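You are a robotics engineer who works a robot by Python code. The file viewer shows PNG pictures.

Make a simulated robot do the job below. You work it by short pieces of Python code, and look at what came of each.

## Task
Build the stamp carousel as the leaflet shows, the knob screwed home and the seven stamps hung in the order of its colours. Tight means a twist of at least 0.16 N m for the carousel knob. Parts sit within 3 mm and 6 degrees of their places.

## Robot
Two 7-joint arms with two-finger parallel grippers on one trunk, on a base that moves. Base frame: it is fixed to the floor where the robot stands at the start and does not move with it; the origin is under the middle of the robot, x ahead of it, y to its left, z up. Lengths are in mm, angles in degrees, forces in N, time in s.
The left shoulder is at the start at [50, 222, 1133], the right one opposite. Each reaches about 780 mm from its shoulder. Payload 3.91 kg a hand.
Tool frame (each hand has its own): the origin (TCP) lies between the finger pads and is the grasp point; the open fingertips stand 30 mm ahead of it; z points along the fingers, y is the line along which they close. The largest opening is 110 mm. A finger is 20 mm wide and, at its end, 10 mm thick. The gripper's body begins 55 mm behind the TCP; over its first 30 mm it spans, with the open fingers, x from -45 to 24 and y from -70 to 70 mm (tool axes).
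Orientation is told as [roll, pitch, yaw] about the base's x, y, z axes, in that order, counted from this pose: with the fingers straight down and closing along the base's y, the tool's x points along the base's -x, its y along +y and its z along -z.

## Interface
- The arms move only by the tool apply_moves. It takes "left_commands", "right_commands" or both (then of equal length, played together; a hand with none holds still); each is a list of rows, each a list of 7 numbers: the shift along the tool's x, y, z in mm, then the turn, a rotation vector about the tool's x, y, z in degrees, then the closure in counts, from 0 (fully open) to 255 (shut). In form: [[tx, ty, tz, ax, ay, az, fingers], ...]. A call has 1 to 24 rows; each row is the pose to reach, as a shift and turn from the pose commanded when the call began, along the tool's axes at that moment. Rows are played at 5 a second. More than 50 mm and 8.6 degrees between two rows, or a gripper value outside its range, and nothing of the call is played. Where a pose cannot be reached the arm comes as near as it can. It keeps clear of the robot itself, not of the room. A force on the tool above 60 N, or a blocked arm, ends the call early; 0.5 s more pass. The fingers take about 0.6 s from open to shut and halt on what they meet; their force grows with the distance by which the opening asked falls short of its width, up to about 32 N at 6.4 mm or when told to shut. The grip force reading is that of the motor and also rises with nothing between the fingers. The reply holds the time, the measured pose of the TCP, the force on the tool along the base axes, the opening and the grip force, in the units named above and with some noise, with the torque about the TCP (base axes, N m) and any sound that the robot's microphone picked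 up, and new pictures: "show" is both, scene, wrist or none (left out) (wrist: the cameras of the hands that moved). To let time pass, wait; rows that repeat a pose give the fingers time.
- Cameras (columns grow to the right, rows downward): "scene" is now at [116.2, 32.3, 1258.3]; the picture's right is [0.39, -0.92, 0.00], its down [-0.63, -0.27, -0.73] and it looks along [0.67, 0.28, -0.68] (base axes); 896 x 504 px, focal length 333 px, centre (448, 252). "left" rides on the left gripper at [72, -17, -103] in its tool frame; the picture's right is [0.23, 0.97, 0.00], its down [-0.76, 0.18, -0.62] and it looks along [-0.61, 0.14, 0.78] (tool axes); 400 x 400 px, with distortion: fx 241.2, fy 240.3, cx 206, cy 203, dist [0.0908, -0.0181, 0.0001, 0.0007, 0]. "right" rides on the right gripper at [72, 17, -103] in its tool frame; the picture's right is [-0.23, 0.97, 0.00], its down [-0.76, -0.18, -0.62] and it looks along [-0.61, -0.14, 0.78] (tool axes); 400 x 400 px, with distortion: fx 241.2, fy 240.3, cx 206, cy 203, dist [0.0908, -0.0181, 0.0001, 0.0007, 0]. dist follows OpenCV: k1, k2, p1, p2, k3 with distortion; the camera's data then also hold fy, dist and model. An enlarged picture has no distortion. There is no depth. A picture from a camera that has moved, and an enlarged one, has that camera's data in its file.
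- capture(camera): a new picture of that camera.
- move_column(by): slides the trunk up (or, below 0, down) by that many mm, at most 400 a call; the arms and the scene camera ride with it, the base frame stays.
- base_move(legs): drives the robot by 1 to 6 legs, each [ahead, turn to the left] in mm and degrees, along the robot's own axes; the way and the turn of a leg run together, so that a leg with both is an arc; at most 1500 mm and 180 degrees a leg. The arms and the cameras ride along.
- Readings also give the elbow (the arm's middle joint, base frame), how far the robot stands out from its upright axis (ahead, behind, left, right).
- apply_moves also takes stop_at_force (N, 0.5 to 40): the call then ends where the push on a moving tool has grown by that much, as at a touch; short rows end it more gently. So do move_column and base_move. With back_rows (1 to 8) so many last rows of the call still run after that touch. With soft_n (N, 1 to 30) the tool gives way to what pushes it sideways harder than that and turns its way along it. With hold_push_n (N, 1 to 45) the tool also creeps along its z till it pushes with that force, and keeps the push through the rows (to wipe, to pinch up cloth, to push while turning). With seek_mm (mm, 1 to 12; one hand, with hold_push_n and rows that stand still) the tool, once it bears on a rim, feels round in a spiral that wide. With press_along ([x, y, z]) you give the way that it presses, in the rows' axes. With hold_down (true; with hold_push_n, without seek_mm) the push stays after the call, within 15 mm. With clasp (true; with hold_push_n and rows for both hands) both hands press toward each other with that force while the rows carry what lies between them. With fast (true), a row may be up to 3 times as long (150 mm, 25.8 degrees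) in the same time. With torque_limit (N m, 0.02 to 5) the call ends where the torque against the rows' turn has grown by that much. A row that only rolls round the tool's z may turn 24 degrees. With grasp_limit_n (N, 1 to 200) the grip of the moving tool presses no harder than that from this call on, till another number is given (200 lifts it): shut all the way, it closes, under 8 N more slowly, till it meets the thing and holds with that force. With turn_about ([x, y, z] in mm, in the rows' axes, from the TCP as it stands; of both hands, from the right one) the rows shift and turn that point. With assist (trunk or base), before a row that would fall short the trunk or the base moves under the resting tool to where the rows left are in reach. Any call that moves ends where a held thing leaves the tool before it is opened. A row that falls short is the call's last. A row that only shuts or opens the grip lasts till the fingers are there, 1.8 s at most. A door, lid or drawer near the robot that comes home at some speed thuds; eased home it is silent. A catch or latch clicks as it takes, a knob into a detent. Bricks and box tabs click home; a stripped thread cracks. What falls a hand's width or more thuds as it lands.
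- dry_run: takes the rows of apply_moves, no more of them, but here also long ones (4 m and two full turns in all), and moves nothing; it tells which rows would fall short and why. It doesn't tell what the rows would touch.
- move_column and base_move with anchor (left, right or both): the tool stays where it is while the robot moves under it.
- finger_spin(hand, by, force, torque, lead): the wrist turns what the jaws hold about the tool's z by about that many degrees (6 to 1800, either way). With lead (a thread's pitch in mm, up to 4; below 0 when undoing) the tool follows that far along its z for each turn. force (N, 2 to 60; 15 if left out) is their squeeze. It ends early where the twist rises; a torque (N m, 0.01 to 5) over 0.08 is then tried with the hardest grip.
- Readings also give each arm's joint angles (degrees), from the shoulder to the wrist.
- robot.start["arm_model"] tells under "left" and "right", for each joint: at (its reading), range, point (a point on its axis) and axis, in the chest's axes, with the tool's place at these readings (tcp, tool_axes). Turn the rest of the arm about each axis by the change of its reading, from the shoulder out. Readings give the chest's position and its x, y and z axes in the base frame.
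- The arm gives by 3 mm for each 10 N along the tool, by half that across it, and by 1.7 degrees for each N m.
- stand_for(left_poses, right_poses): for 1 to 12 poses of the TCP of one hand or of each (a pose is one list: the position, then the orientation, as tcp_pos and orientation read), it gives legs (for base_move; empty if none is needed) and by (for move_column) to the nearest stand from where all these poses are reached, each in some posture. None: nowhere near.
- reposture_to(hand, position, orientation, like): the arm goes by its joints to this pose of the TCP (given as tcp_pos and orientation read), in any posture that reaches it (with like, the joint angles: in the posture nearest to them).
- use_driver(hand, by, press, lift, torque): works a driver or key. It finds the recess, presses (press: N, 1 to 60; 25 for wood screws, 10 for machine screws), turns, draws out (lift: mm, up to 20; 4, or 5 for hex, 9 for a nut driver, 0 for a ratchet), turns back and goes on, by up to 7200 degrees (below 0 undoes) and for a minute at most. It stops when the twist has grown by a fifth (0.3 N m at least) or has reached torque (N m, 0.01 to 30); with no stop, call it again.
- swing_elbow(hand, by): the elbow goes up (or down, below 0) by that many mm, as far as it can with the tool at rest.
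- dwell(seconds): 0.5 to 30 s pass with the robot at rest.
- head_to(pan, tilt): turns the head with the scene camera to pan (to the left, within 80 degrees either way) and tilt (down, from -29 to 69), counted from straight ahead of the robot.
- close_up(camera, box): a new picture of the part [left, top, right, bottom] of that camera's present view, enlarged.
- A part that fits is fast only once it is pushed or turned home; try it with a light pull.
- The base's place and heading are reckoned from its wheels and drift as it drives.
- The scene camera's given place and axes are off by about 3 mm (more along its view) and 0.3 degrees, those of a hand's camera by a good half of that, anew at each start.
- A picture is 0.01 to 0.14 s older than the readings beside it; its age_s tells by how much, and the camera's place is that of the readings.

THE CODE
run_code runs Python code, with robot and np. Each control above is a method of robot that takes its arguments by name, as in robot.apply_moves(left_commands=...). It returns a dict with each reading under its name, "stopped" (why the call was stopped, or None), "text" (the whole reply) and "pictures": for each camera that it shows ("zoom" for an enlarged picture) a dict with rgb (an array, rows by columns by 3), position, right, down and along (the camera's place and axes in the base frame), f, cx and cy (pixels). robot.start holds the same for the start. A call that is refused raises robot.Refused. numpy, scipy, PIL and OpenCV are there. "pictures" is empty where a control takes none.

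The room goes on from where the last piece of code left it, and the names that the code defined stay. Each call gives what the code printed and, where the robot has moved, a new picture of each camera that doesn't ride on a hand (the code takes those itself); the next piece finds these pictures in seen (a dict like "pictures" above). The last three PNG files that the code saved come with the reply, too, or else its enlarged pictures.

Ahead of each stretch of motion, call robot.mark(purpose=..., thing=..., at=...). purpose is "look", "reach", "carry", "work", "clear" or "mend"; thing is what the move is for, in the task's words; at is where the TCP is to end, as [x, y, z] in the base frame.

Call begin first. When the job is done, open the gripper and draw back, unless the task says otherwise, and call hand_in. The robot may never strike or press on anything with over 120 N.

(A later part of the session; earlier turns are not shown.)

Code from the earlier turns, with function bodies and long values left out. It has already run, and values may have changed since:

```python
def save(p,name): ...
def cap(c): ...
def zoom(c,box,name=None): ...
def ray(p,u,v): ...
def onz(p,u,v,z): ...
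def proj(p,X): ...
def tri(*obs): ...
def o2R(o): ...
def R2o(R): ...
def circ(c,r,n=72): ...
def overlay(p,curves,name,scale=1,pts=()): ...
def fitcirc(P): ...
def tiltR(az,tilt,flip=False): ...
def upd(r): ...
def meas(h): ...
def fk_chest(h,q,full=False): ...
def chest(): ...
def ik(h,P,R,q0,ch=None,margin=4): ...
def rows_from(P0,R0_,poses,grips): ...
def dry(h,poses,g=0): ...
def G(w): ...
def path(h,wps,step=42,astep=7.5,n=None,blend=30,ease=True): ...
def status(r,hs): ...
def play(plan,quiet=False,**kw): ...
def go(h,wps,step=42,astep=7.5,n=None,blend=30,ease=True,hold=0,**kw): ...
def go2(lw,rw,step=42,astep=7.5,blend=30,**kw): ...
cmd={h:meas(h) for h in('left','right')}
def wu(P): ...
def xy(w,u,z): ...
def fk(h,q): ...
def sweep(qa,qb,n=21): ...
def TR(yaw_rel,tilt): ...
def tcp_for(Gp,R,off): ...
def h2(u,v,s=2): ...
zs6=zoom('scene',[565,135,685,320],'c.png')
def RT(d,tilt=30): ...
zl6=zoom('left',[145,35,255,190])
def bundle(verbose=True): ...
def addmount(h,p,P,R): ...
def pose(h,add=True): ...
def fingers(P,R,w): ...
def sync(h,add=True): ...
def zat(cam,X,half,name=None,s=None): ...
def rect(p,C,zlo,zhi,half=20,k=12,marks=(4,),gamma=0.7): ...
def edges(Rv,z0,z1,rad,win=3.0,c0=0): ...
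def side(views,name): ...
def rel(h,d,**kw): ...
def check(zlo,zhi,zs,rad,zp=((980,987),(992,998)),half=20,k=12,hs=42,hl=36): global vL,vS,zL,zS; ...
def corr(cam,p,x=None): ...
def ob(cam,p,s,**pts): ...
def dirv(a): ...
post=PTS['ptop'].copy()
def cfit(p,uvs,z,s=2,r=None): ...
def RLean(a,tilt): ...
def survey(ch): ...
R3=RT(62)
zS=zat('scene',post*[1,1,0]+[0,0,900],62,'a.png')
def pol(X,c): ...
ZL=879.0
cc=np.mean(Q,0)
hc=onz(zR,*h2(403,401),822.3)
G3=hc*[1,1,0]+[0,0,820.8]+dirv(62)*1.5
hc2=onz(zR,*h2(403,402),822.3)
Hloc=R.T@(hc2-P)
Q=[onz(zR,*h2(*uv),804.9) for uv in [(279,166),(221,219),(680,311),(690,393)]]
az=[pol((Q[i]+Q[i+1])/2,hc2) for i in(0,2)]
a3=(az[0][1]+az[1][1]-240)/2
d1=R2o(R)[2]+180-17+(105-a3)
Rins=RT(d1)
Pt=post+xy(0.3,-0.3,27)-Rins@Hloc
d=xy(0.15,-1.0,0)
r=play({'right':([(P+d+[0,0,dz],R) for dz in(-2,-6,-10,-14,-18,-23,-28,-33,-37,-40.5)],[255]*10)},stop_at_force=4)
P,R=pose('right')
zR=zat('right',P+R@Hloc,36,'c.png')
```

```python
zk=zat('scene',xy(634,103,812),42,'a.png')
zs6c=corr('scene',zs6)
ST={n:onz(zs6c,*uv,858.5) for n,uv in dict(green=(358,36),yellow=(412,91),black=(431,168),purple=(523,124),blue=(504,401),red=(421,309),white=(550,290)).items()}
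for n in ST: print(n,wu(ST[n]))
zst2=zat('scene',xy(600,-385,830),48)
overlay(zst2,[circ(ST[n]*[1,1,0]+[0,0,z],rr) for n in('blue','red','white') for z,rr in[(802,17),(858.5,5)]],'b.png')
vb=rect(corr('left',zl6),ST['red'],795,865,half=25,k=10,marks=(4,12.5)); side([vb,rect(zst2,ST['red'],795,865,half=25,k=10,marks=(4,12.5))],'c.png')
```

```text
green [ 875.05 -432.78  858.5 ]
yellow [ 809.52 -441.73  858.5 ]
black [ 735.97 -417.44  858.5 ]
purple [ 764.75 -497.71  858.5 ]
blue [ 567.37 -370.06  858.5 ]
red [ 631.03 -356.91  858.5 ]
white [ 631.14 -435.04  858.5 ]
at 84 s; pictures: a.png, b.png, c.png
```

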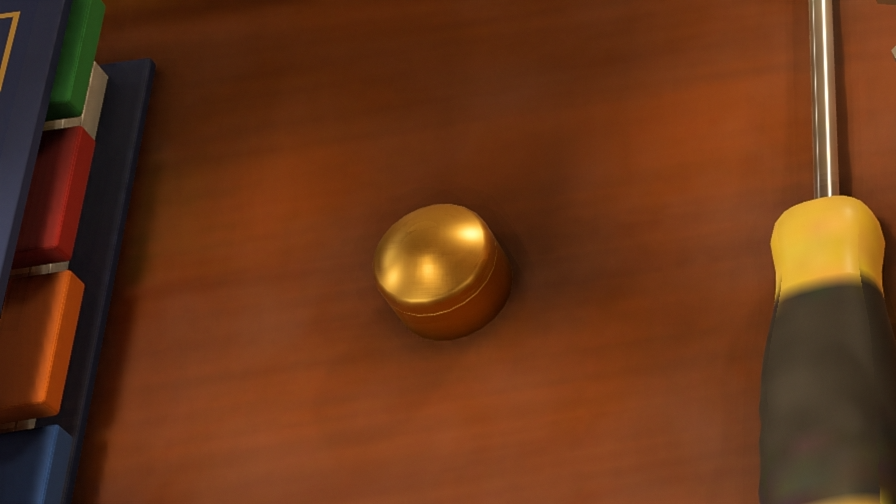

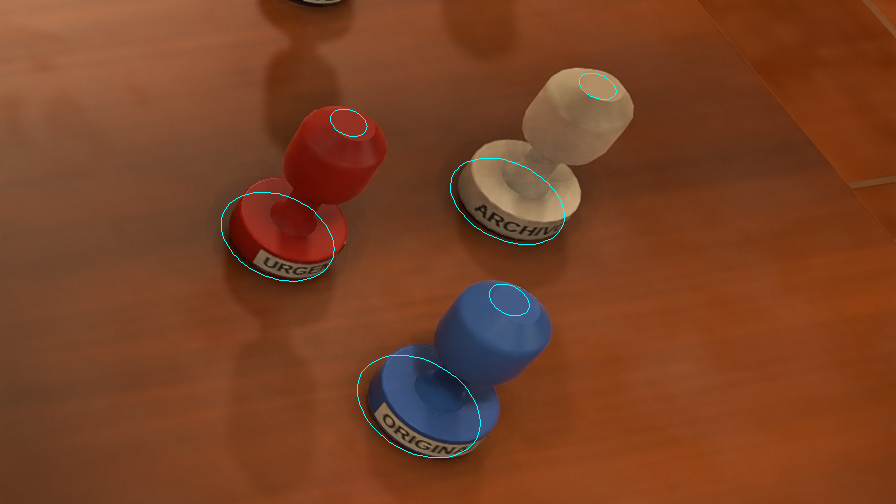

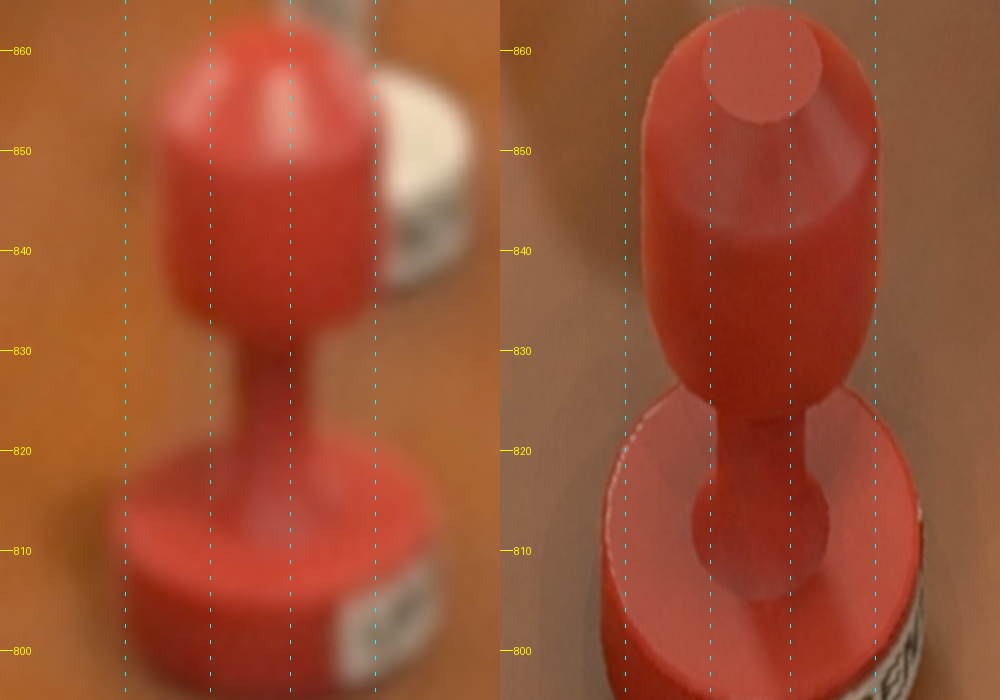

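```python
kc,kr,e=cfit(zk,[(405,325),(447,340),(490,322),(511,280)],802.5,s=1); print(wu(kc),kr,e)
P,R=cmd['right']
robot.mark(purpose='clear',thing='small star (three forks)',at=list(P-R[:,2]*45))
r=go('right',[(P,R,G(42))],n=1,quiet=True)
sync('left')
RY=RT(30,32); GY=ST['yellow']*[1,1,0]+[0,0,851]
Rk=TR(-90,0); Pk=kc*[1,1,0]+[0,0,835]
rw=[(P-R[:,2]*45+xy(0,-15,0),R,G(42)),(tcp_for(GY+[0,0,95],RY,20)+xy(-40,50,0),RY,G(42)),(tcp_for(GY+[0,0,45],RY,20),RY,G(42))]
lw=[(Pk+[0,0,130],TR(-90,8),G(60)),(Pk+[0,0,50],Rk,G(46))]
print(dry('right',[(w[0],w[1]) for w in rw]),dry('left',[(w[0],w[1]) for w in lw]))
robot.mark(purpose='reach',thing='carousel knob',at=list(Pk))
r=go2(lw,rw,step=40,blend=22)
zL=zat('left',kc+[0,0,12],60,'a.png'); zR=zat('right',ST['yellow'],70,'b.png')
zS=zat('scene',post*[1,1,0]+[0,0,930],70,'c.png')
```

```text
[629.92 104.31 802.5 ] 13.6 0.14
every row is in reach every row is in reach
t 87.3 stopped: None
  left [573.5, 284.1, 884.4] [0.1, 0.1, -73.1] F [-0.5, -0.4, -0.1] M [0.01, -0.01, 0.0] w 46.5 gf 0.1 q [67.2, 42.3, -76.7, 116.1, 73.8, -95.1, -19.2]
  right [896.4, -191.6, 913.4] [-0.1, 32.0, -133.1] F [0.1, 0.1, -0.9] M [0.0, -0.04, -0.01] w 42.2 gf 0.1 q [95.6, 67.2, -110.6, 78.8, -70.3, 45.8, -26.8]
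  > left joints allow a turn about the tool's z of: [150.0, -200.0]
  > right joints allow a turn about the tool's z of: [210.0, -140.0]
at 87 s; pictures: scene, a.png, b.png, c.png
```

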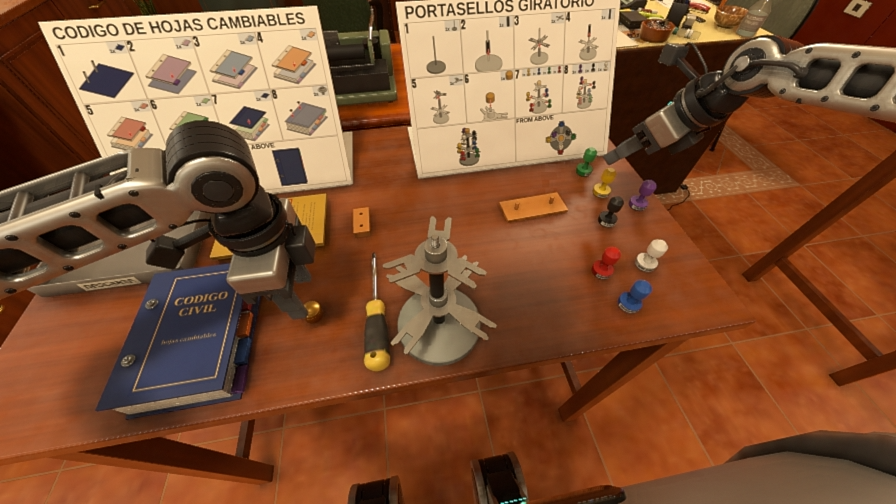

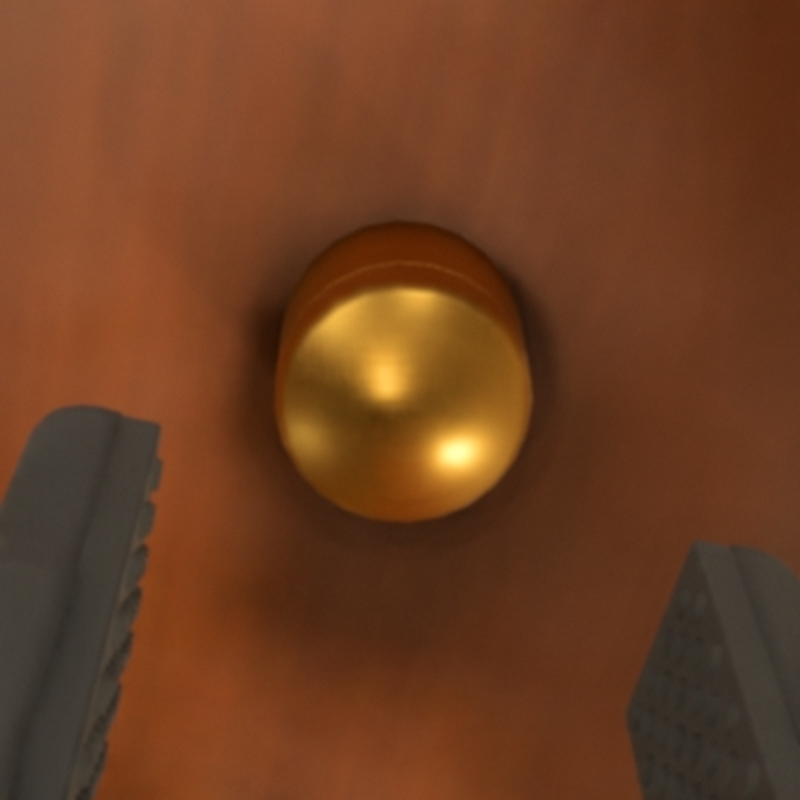

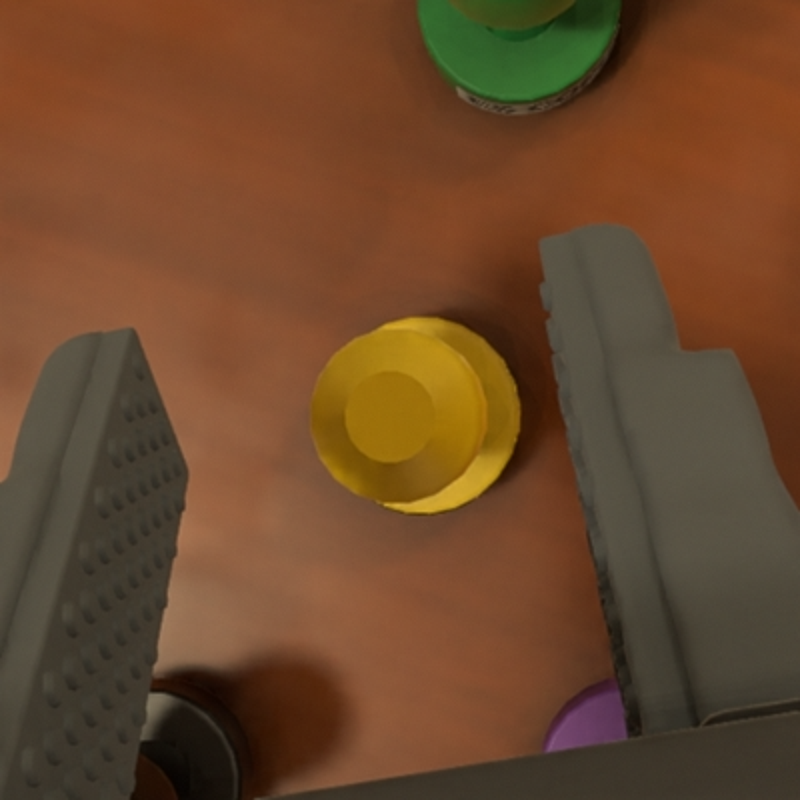

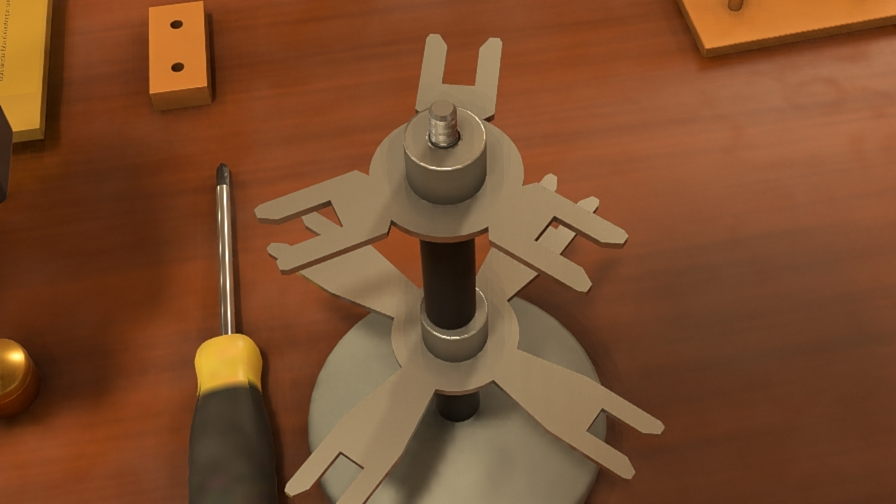

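```python
kL,kr,e=cfit(zL,[(290,305),(345,238),(402,221),(470,243),(515,300)],802.5); print(wu(kL),kr,e)
for zz in(814,816,818):
    a=cfit(zL,[(297,315),(340,276),(402,260),(460,275),(500,305)],zz); b=cfit(zk,[(380,290),(405,312),(435,314),(470,297),(494,268)],zz,s=1); print(zz,wu(a[0]),a[1:],wu(b[0]),b[1:])
P,R=sync('left')
kk=(kL+kc)/2; Pk=kk*[1,1,0]+[0,0,835]
r=go('left',[(Pk,Rk,G(38))],n=4)
P,R=pose('left'); print(wu(P-Pk),R2o(R))
zL=zat('left',kk+[0,0,12],60); overlay(zL,fingers(P,R,38)+[circ(kk,13.6)],'a.png',2)
zS=zat('scene',kk+[0,0,20],42); overlay(zS,fingers(P,R,38+20)+[circ(kk,13.6)],'b.png')
```

```text
[629.72 106.15 802.5 ] 13.65 0.12
814 [629.56 105.55 814.  ] (np.float64(13.87), np.float64(0.09)) [631.93 105.01 814.  ] (np.float64(14.25), np.float64(0.19))
816 [629.35 106.37 816.  ] (np.float64(13.71), np.float64(0.09)) [630.71 104.28 816.  ] (np.float64(14.18), np.float64(0.19))
818 [629.14 107.18 818.  ] (np.float64(13.55), np.float64(0.09)) [629.49 103.55 818.  ] (np.float64(14.12), np.float64(0.19))
t 88.5 stopped: None
  left [572.3, 285.2, 836.2] [0.0, 0.1, -72.8] F [0.6, 0.4, -0.1] M [-0.01, 0.0, 0.01] w 38.7 gf 0.0 q [62.2, 42.0, -79.8, 113.4, 67.7, -90.0, -20.2]
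  > left joints allow a turn about the tool's z of: [150.0, -210.0]
[ 0.33 -0.52  2.23] [ -0.01   0.11 -72.63]
at 89 s; pictures: scene, a.png, b.png
```

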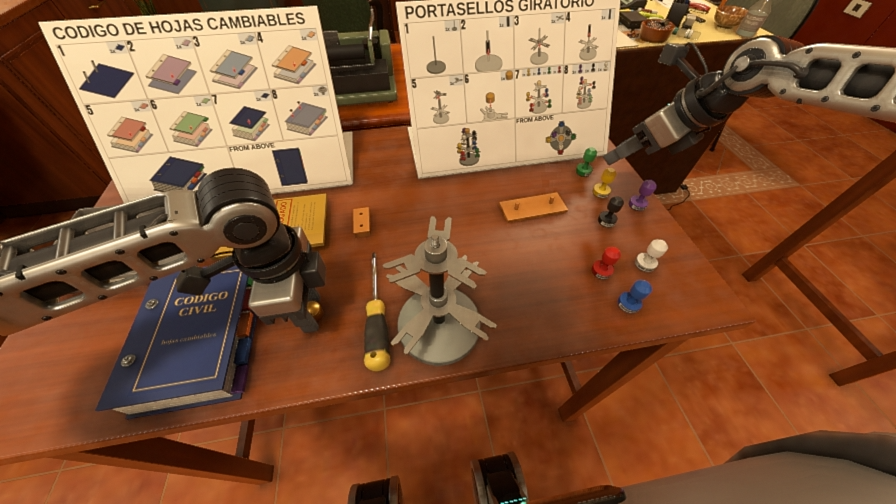

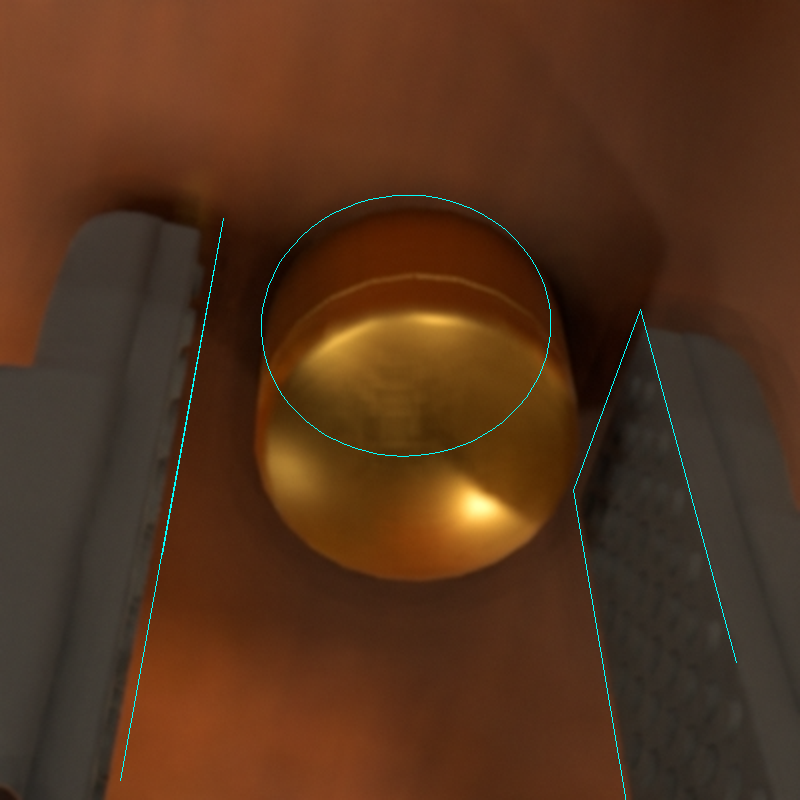

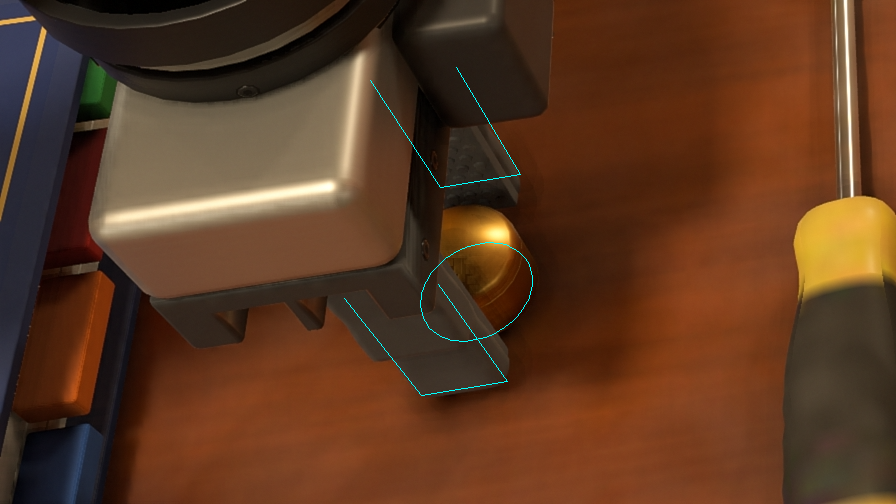

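```python
P,R=cmd['left']
r=go('left',[(P+[0,0,-1.5],R,255)],n=1,hold=1)
P,R=sync('left'); kdz=P[2]-802; print('tcp over knob bottom',kdz)
zL0=zat('left',kk+[0,0,12],60,'b.png')
Pt=post+[0,0,8+kdz]
robot.mark(purpose='carry',thing='carousel knob',at=list(post+[0,0,kdz-1]))
wp=[(P+xy(-5,-5,100),Rk,255),(Pt+xy(18,70,14),Rk,255),(Pt+[0,0,12],Rk,255),(Pt,Rk,255)]
print(dry('left',[(w[0],w[1]) for w in wp],255))
r=go('left',wp,step=38,blend=22)
P,R=pose('left'); print(wu(P),R2o(R))
check(965,1045,(1012,1016,1020),13.8,zp=((995,999),),half=24,k=10,hs=42,hl=75)
```

```text
t 89.0 stopped: None
  left [572.6, 285.3, 835.8] [0.1, 0.1, -72.8] F [-0.2, 0.1, 3.4] M [0.01, 0.07, 0.01] w 26.8 gf 32.3 q [62.1, 42.0, -79.8, 113.3, 67.7, -89.9, -20.3]
  > left joints allow a turn about the tool's z of: [150.0, -210.0]
tcp over knob bottom 34.74694532247702
every row is in reach
t 91.6 stopped: None
  left [578.9, 95.8, 1044.0] [0.0, -0.2, -73.1] F [-0.5, -0.4, -1.1] M [0.01, 0.0, -0.03] w 26.9 gf 32.0 q [98.2, 8.5, -80.5, 104.2, 100.6, -98.1, 7.0]
  > left joints allow a turn about the tool's z of: [180.0, -200.0]
[ 580.41  -77.51 1044.09] [  0.08  -0.23 -73.15]
[-0.11 -0.99  0.  ] post [(-0.79, 8.98)] part [(0.39, 28.68), (0.52, 28.56), (0.84, 27.9)]
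[-0.96 -0.27  0.  ] post [(-0.07, 5.72)] part [(0.71, 27.28), (0.53, 27.37), (-0.29, 29.82)]
at 92 s; pictures: scene, b.png, a.png
```

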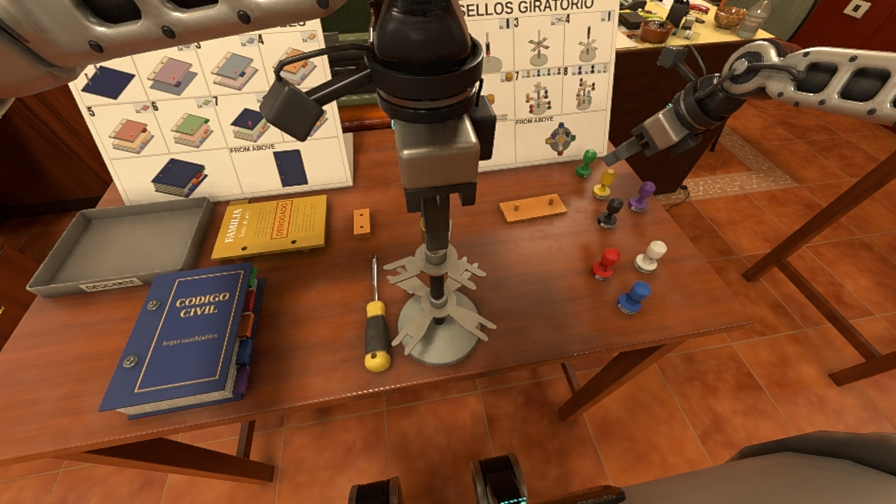

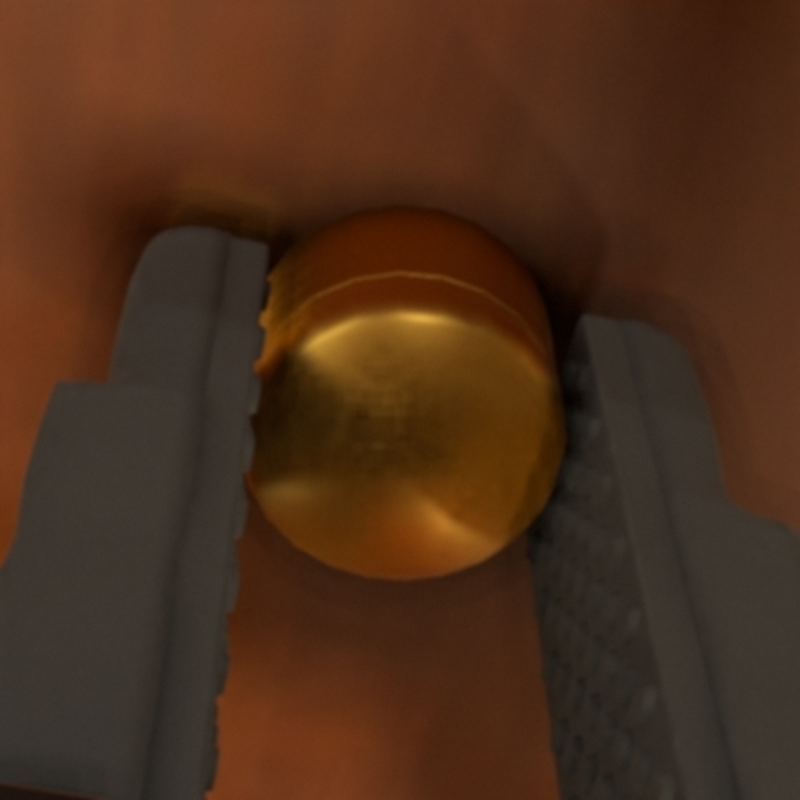

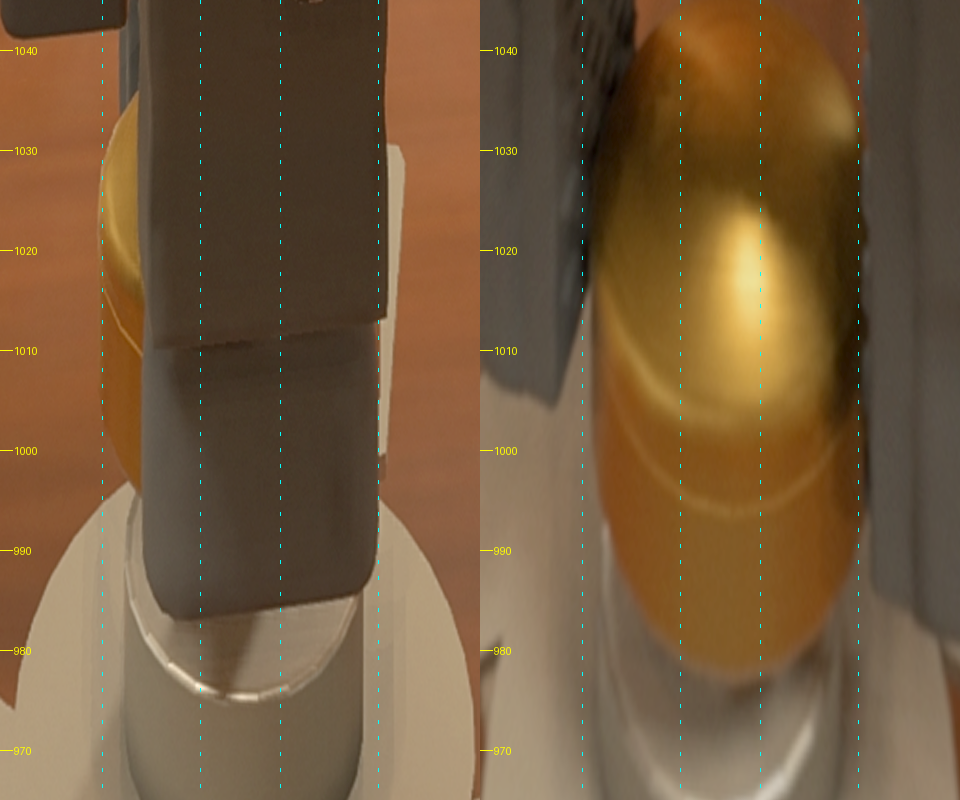

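```python
P,R=cmd['left']; d=xy(0.7,0,0)
r=play({'left':([(P+d+[0,0,dz],R) for dz in(-2,-4,-6,-8,-10,-12,-14)],[255]*7)},stop_at_force=4)
P,R=pose('left'); print(wu(P),'knob bottom',P[2]-kdz)
check(960,1040,(1005,1010),13.8,zp=((995,999),),half=24,k=10,hs=42,hl=75)
```

```text
t 93.3 stopped: None
  left [579.6, 96.2, 1030.7] [0.0, -0.1, -73.1] F [-0.1, -0.2, -0.3] M [0.04, -0.04, 0.01] w 26.8 gf 32.0 q [96.9, 8.5, -81.7, 104.6, 99.0, -97.1, 7.1]
  > left joints allow a turn about the tool's z of: [180.0, -200.0]
[ 581.89  -78.04 1030.22] knob bottom 995.470965972267
[-0.11 -0.99  0.  ] post [(-0.48, 7.58)] part [(0.84, 28.57), (0.57, 28.98)]
[-0.97 -0.25  0.  ] post [(0.58, 7.51)] part [(-0.66, 26.96), (-1.11, 28.17)]
at 93 s; pictures: scene, a.png
```

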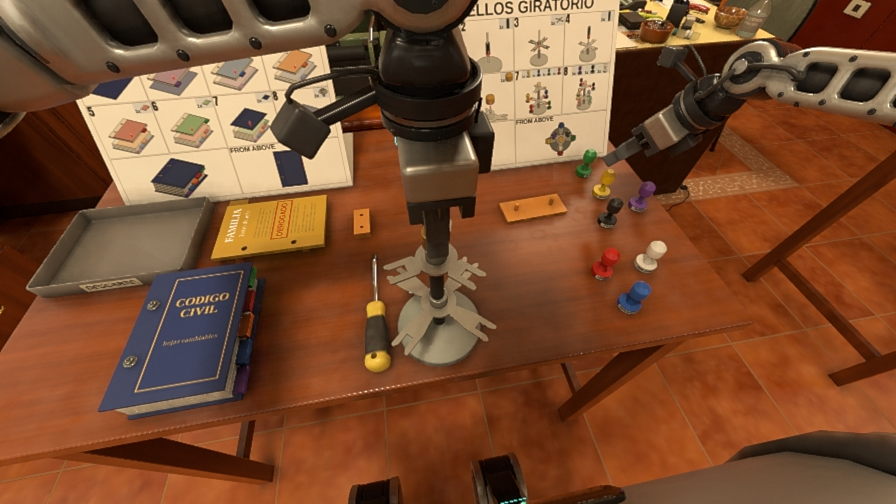

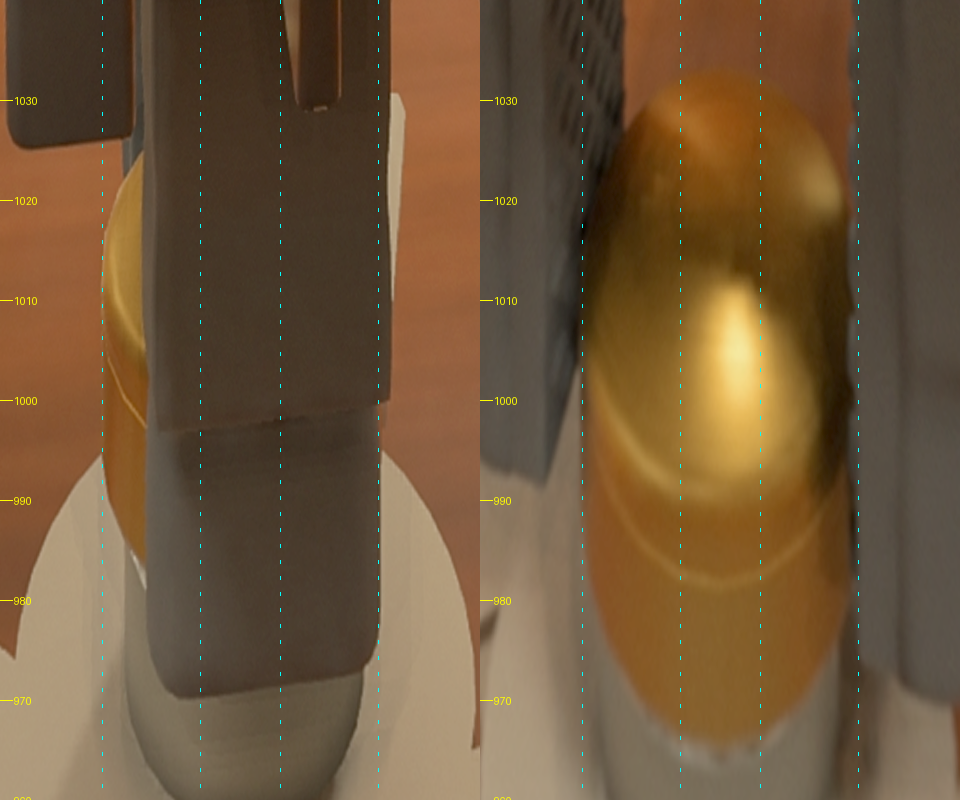

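```python
P,R=cmd['left']
r=play({'left':([(P+xy(-0.2,0,dz),R) for dz in(-1,-2,-3,-4)],[255]*4)},stop_at_force=3)
P,R=pose('left'); print(wu(P),'knob bottom',P[2]-kdz)
```

```text
t 94.2 stopped: stopped in row 2 (left hand): the force on the tool changed by as much as was asked; the commanded pose now lies on the row's line, as far along as the tool got
  left [579.5, 96.2, 1030.7] [0.0, -0.2, -73.1] F [0.2, -0.4, -0.7] M [0.04, 0.03, 0.04] w 26.8 gf 32.5 q [96.9, 8.5, -81.7, 104.6, 99.0, -97.1, 7.0]
  > left joints allow a turn about the tool's z of: [180.0, -200.0]
  > stopped in row 2 (left hand): the force on the tool changed by as much as was asked; the commanded pose now lies on the row's line, as far along as the tool got
[ 581.98  -77.97 1030.3 ] knob bottom 995.5552830219495
at 94 s; pictures: scene
```

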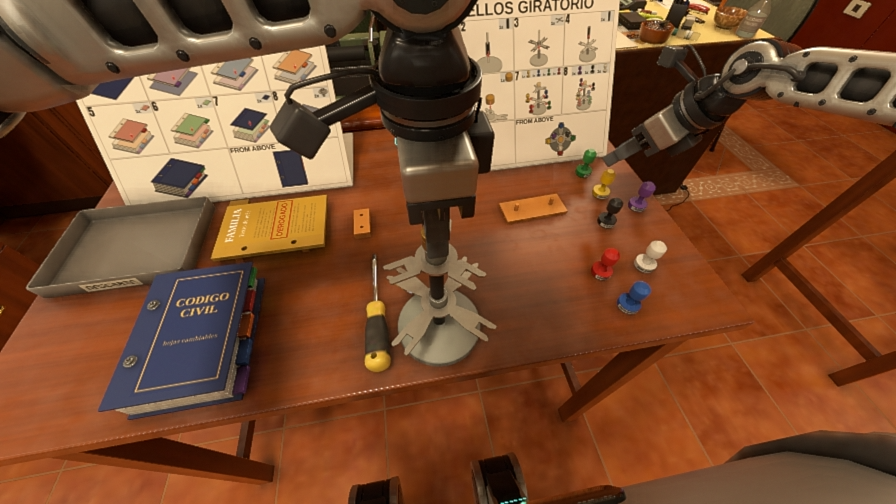

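```python
zS_before=zat('scene',post*[1,1,0]+[0,0,880],62)
robot.mark(purpose='work',thing='carousel knob',at=list(cmd['left'][0]-[0,0,3]))
r=upd(robot.finger_spin(hand='left',by=1500,force=20,torque=0.22,lead=1.25))
status(r,['left']); 
P,R=sync('left'); print(wu(P),'knob bottom',P[2]-kdz)
zS=zat('scene',post*[1,1,0]+[0,0,880],62,'b.png'); overlay(zS_before,[],'a.png')
zS2=zat('scene',post*[1,1,0]+[0,0,990],42,'c.png')
```

```text
t 160.1 stopped: None
  left [579.0, 96.0, 1025.8] [-0.5, -0.7, 126.1] F [-0.1, 0.8, 0.0] M [0.0, -0.01, 0.02] w 42.1 gf 0.1 q [82.8, 4.3, -69.2, 104.4, 87.7, -112.3, -152.7]
  > fingers rolled: 1240.0
  > strokes: 8
[ 580.12  -77.37 1027.42] knob bottom 992.6765012250972
at 160 s; pictures: scene, b.png, a.png, c.png
```

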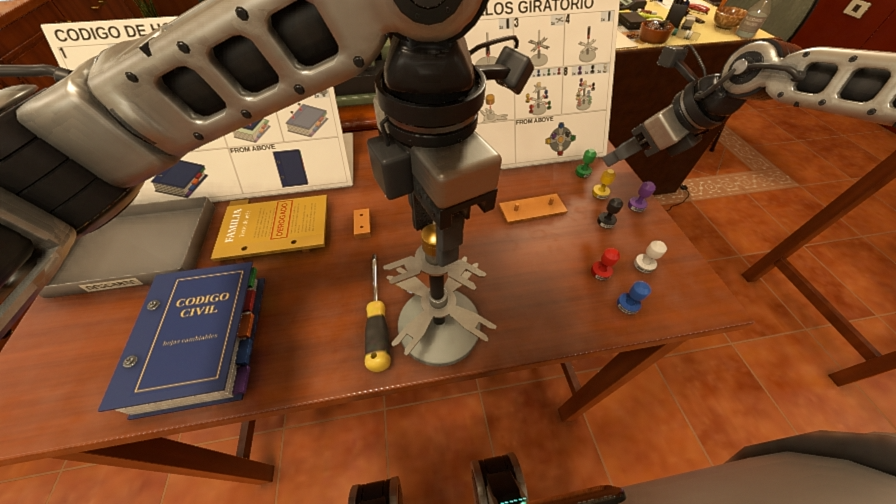

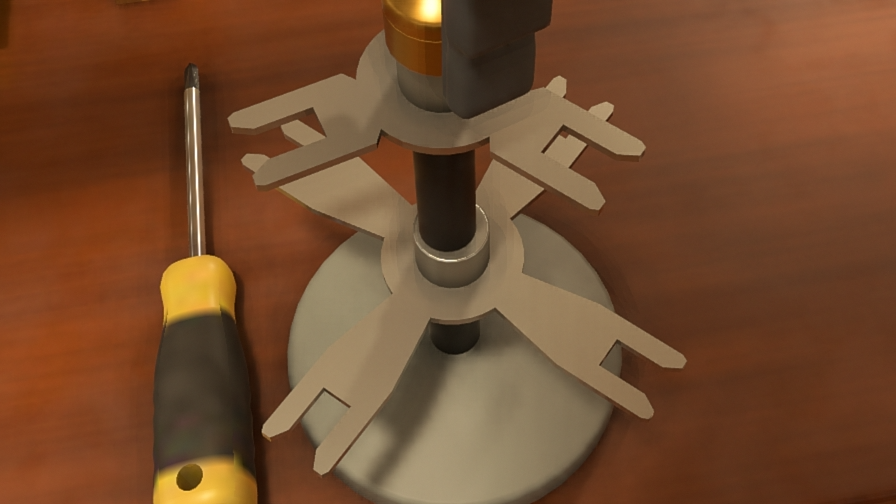

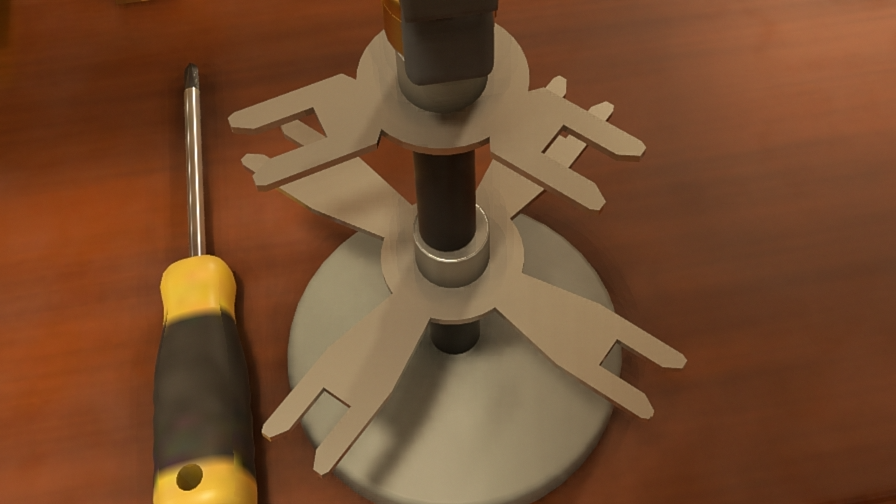

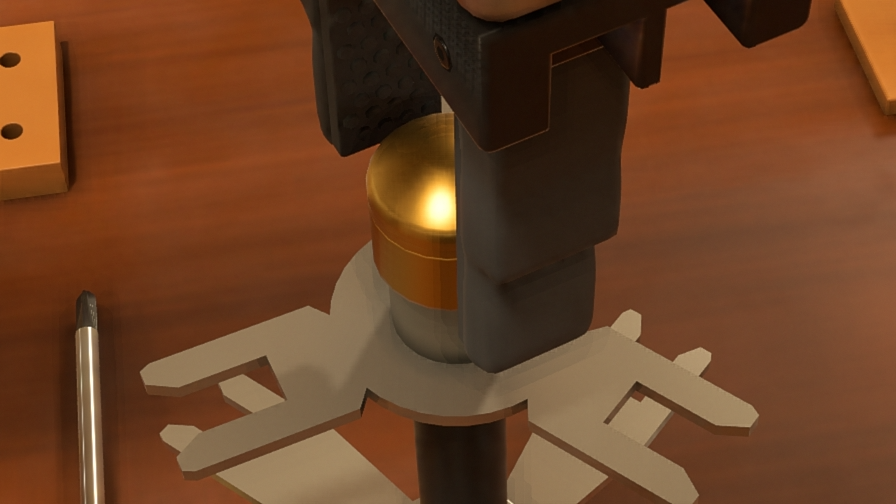

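```python
print(r['text']); print({k:v for k,v in r.items() if k not in('text','pictures') and not k.startswith(('left','right'))})
check(960,1040,(1000,1005),13.8,zp=((995,999),),half=24,k=10,hs=42,hl=75)
```

```text
time: 160.1
left_tcp_pos: [579.0, 96.0, 1025.8]
left_orientation: [-0.5, -0.7, 126.1]
left_wrist_force: [-0.1, 0.8, 0.0]
left_mean force: [-0.02, -0.03, 0.15]
left_moment: [0.0, -0.01, 0.02]
left_gripper_width: 42.1
left_grasp_force: 0.1
left_joint angles: [82.8, 4.3, -69.2, 104.4, 87.7, -112.3, -152.7]
left_elbow: [517.0, 352.8, 1111.9]
right_tcp_pos: [896.0, -191.6, 913.7]
right_orientation: [0.0, 32.0, -133.1]
right_wrist_force: [0.0, -0.1, -0.3]
right_mean force: [-0.21, 0.03, -0.12]
right_moment: [0.0, -0.01, 0.0]
right_gripper_width: 42.2
right_grasp_force: 0.0
right_joint angles: [94.0, 67.4, -108.8, 78.9, -71.3, 45.8, -26.5]
right_elbow: [568.2, -376.0, 1145.2]
trunk travel left (down, up): [-385.0, 97.0]
robot x, y, heading: [253.8, 40.3, 16.9]
stands out: [583.0, 293.0, 293.0, 550.0]
chest position: [253.9, 37.9, 1143.5]
chest axes: [[0.9563, 0.2925, 0.0], [-0.2925, 0.9563, 0.0], [0.0, 0.0, 1.0]]
head pan, tilt: [-9.9, 51.9]
fingers rolled: 1240.0
strokes: 8
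{'stopped': None, 'time': 160.1, 'trunk travel left (down, up)': [-385.0, 97.0], 'robot x, y, heading': [253.8, 40.3, 16.9], 'stands out': [583.0, 293.0, 293.0, 550.0], 'chest position': [253.9, 37.9, 1143.5], 'chest axes': [[0.9563, 0.2925, 0.0], [-0.2925, 0.9563, 0.0], [0.0, 0.0, 1.0]], 'head pan, tilt': [-9.9, 51.9], 'fingers rolled': 1240.0, 'strokes': 8}
[-0.11 -0.99  0.  ] post [(-1.25, 7.33)] part [(-0.77, 25.82), (0.57, 26.57)]
[0.83 0.55 0.  ] post [(-0.02, 5.04)] part [(1.1, 27.39), (1.09, 27.37)]
at 160 s; pictures: a.png
```

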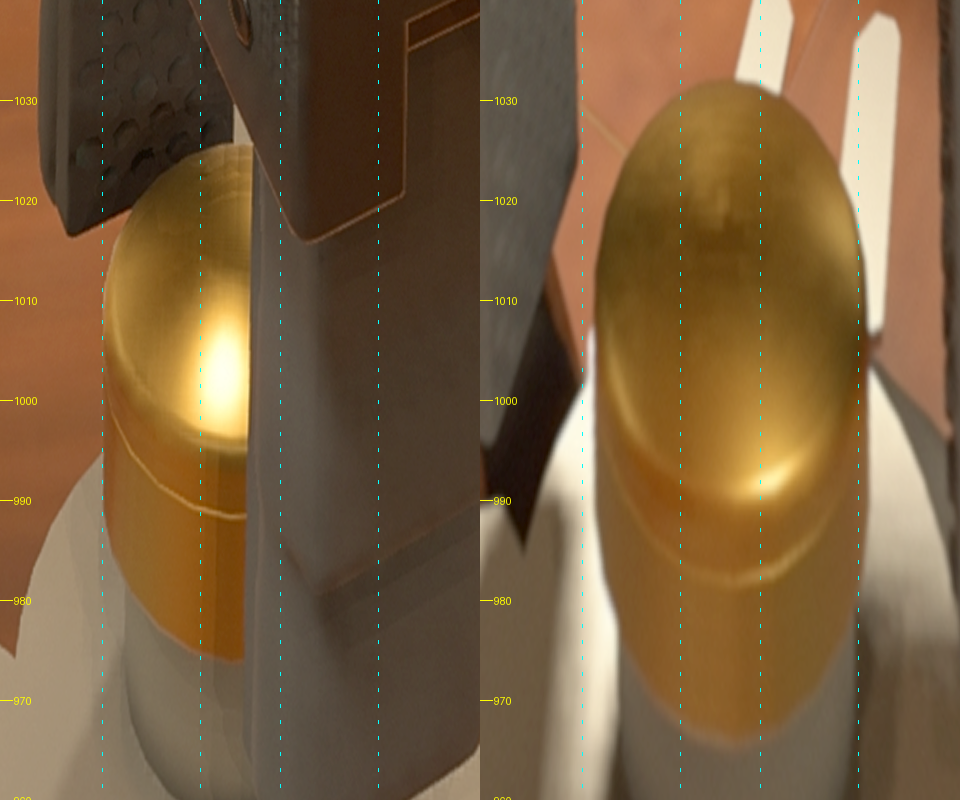

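```python
robot.mark(purpose='work',thing='carousel knob',at=list(cmd['left'][0]-[0,0,1.5]))
r=upd(robot.finger_spin(hand='left',by=900,force=20,torque=0.22,lead=1.25))
status(r,['left']); 
P,R=sync('left'); print(wu(P),r['chest position'])
zS=zat('scene',post*[1,1,0]+[0,0,880],62,'b.png')
check(960,1040,(1000,1005),13.8,zp=((995,999),),half=24,k=10,hs=42,hl=75)
```

```text
t 188.8 stopped: the twist at the wrist rose to the torque asked for
  left [579.2, 96.3, 1025.7] [0.2, 0.4, -69.1] F [-0.1, -0.3, 0.3] M [0.01, -0.03, -0.02] w 42.0 gf 0.1 q [79.3, 3.3, -65.9, 104.6, 84.9, -115.6, 11.9]
  > fingers rolled: 183.0
  > strokes: 4
  > stopped: the twist at the wrist rose to the torque asked for
[ 581.16  -78.46 1026.68] [253.9, 37.9, 1143.5]
[-0.11 -0.99  0.  ] post [(-0.11, 9.24)] part [(0.56, 25.69), (0.56, 29.06)]
[-0.94 -0.34  0.  ] post [(1.36, 7.83)] part [(0.91, 27.95), (0.88, 27.79)]
at 189 s; pictures: scene, b.png, a.png
```

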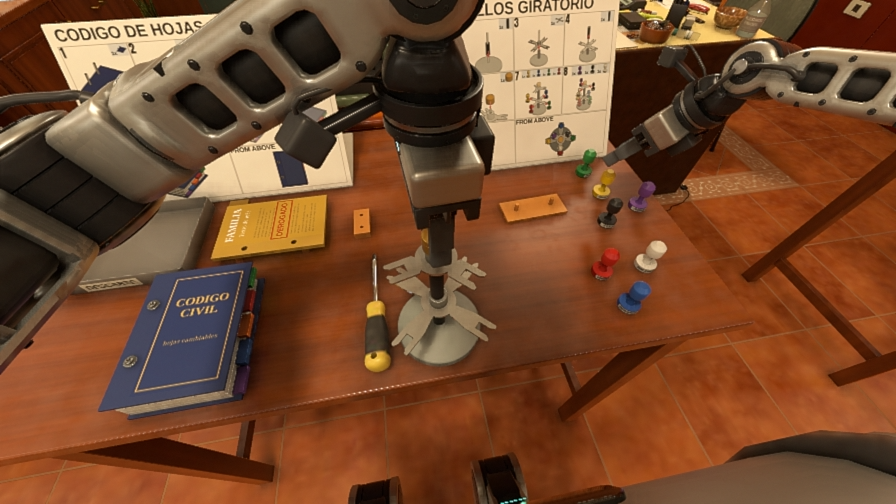

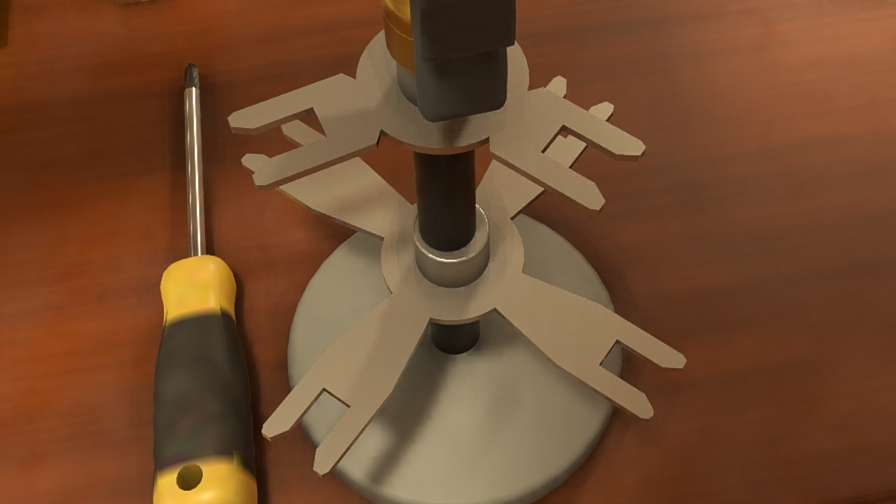

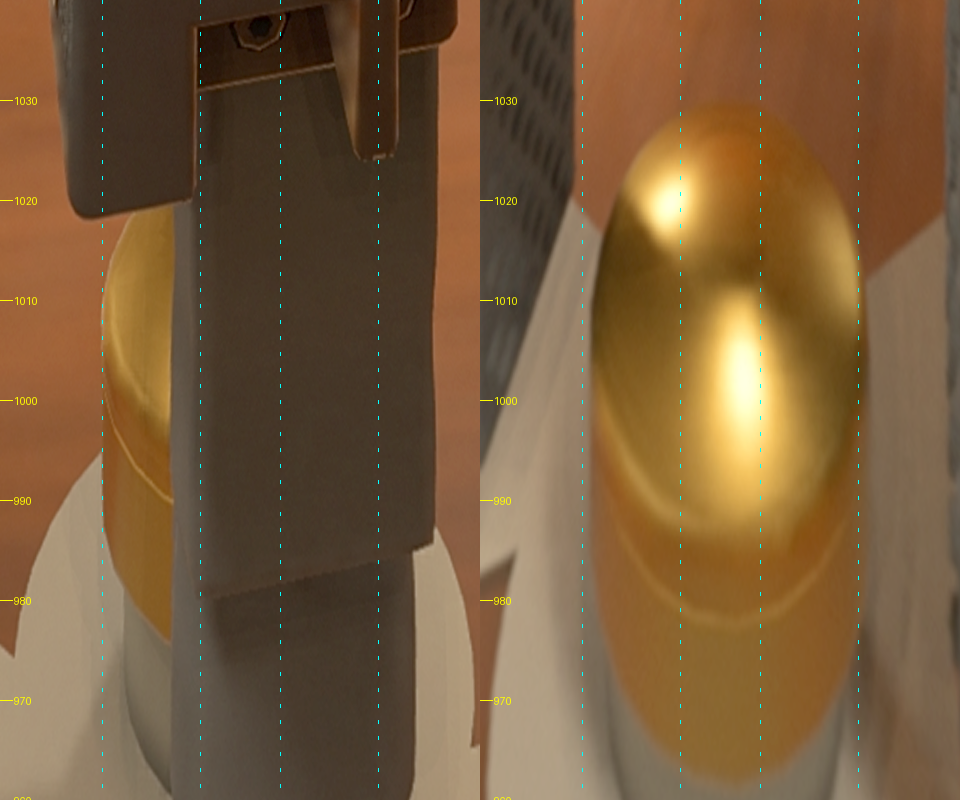

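```python
P,R=cmd['left']
Pobs=xy(635,105,1070); Robs=TR(-103,25)
robot.mark(purpose='clear',thing='carousel knob',at=list(Pobs))
lw=[(P+xy(0,45,14),TR(-88,8),G(60)),(Pobs,Robs,G(105))]
print(dry('left',[(w[0],w[1]) for w in lw]))
r=go('left',lw,step=35,blend=20)
zR=zat('right',ST['yellow'],60,'a.png')
zS=zat('scene',post*[1,1,0]+[0,0,930],75,'b.png')
zL=zat('left',post*[1,1,0]+[0,0,930],90,'c.png')
```

```text
every row is in reach
t 190.7 stopped: None
  left [576.2, 286.9, 1070.6] [0.2, -24.8, -85.7] F [0.8, 0.1, -0.7] M [-0.02, 0.01, 0.01] w 105.2 gf 0.1 q [75.2, 47.8, -51.9, 111.6, 106.9, -99.3, -36.6]
  > left joints allow a turn about the tool's z of: [140.0, -210.0]
at 191 s; pictures: scene, a.png, b.png, c.png
```

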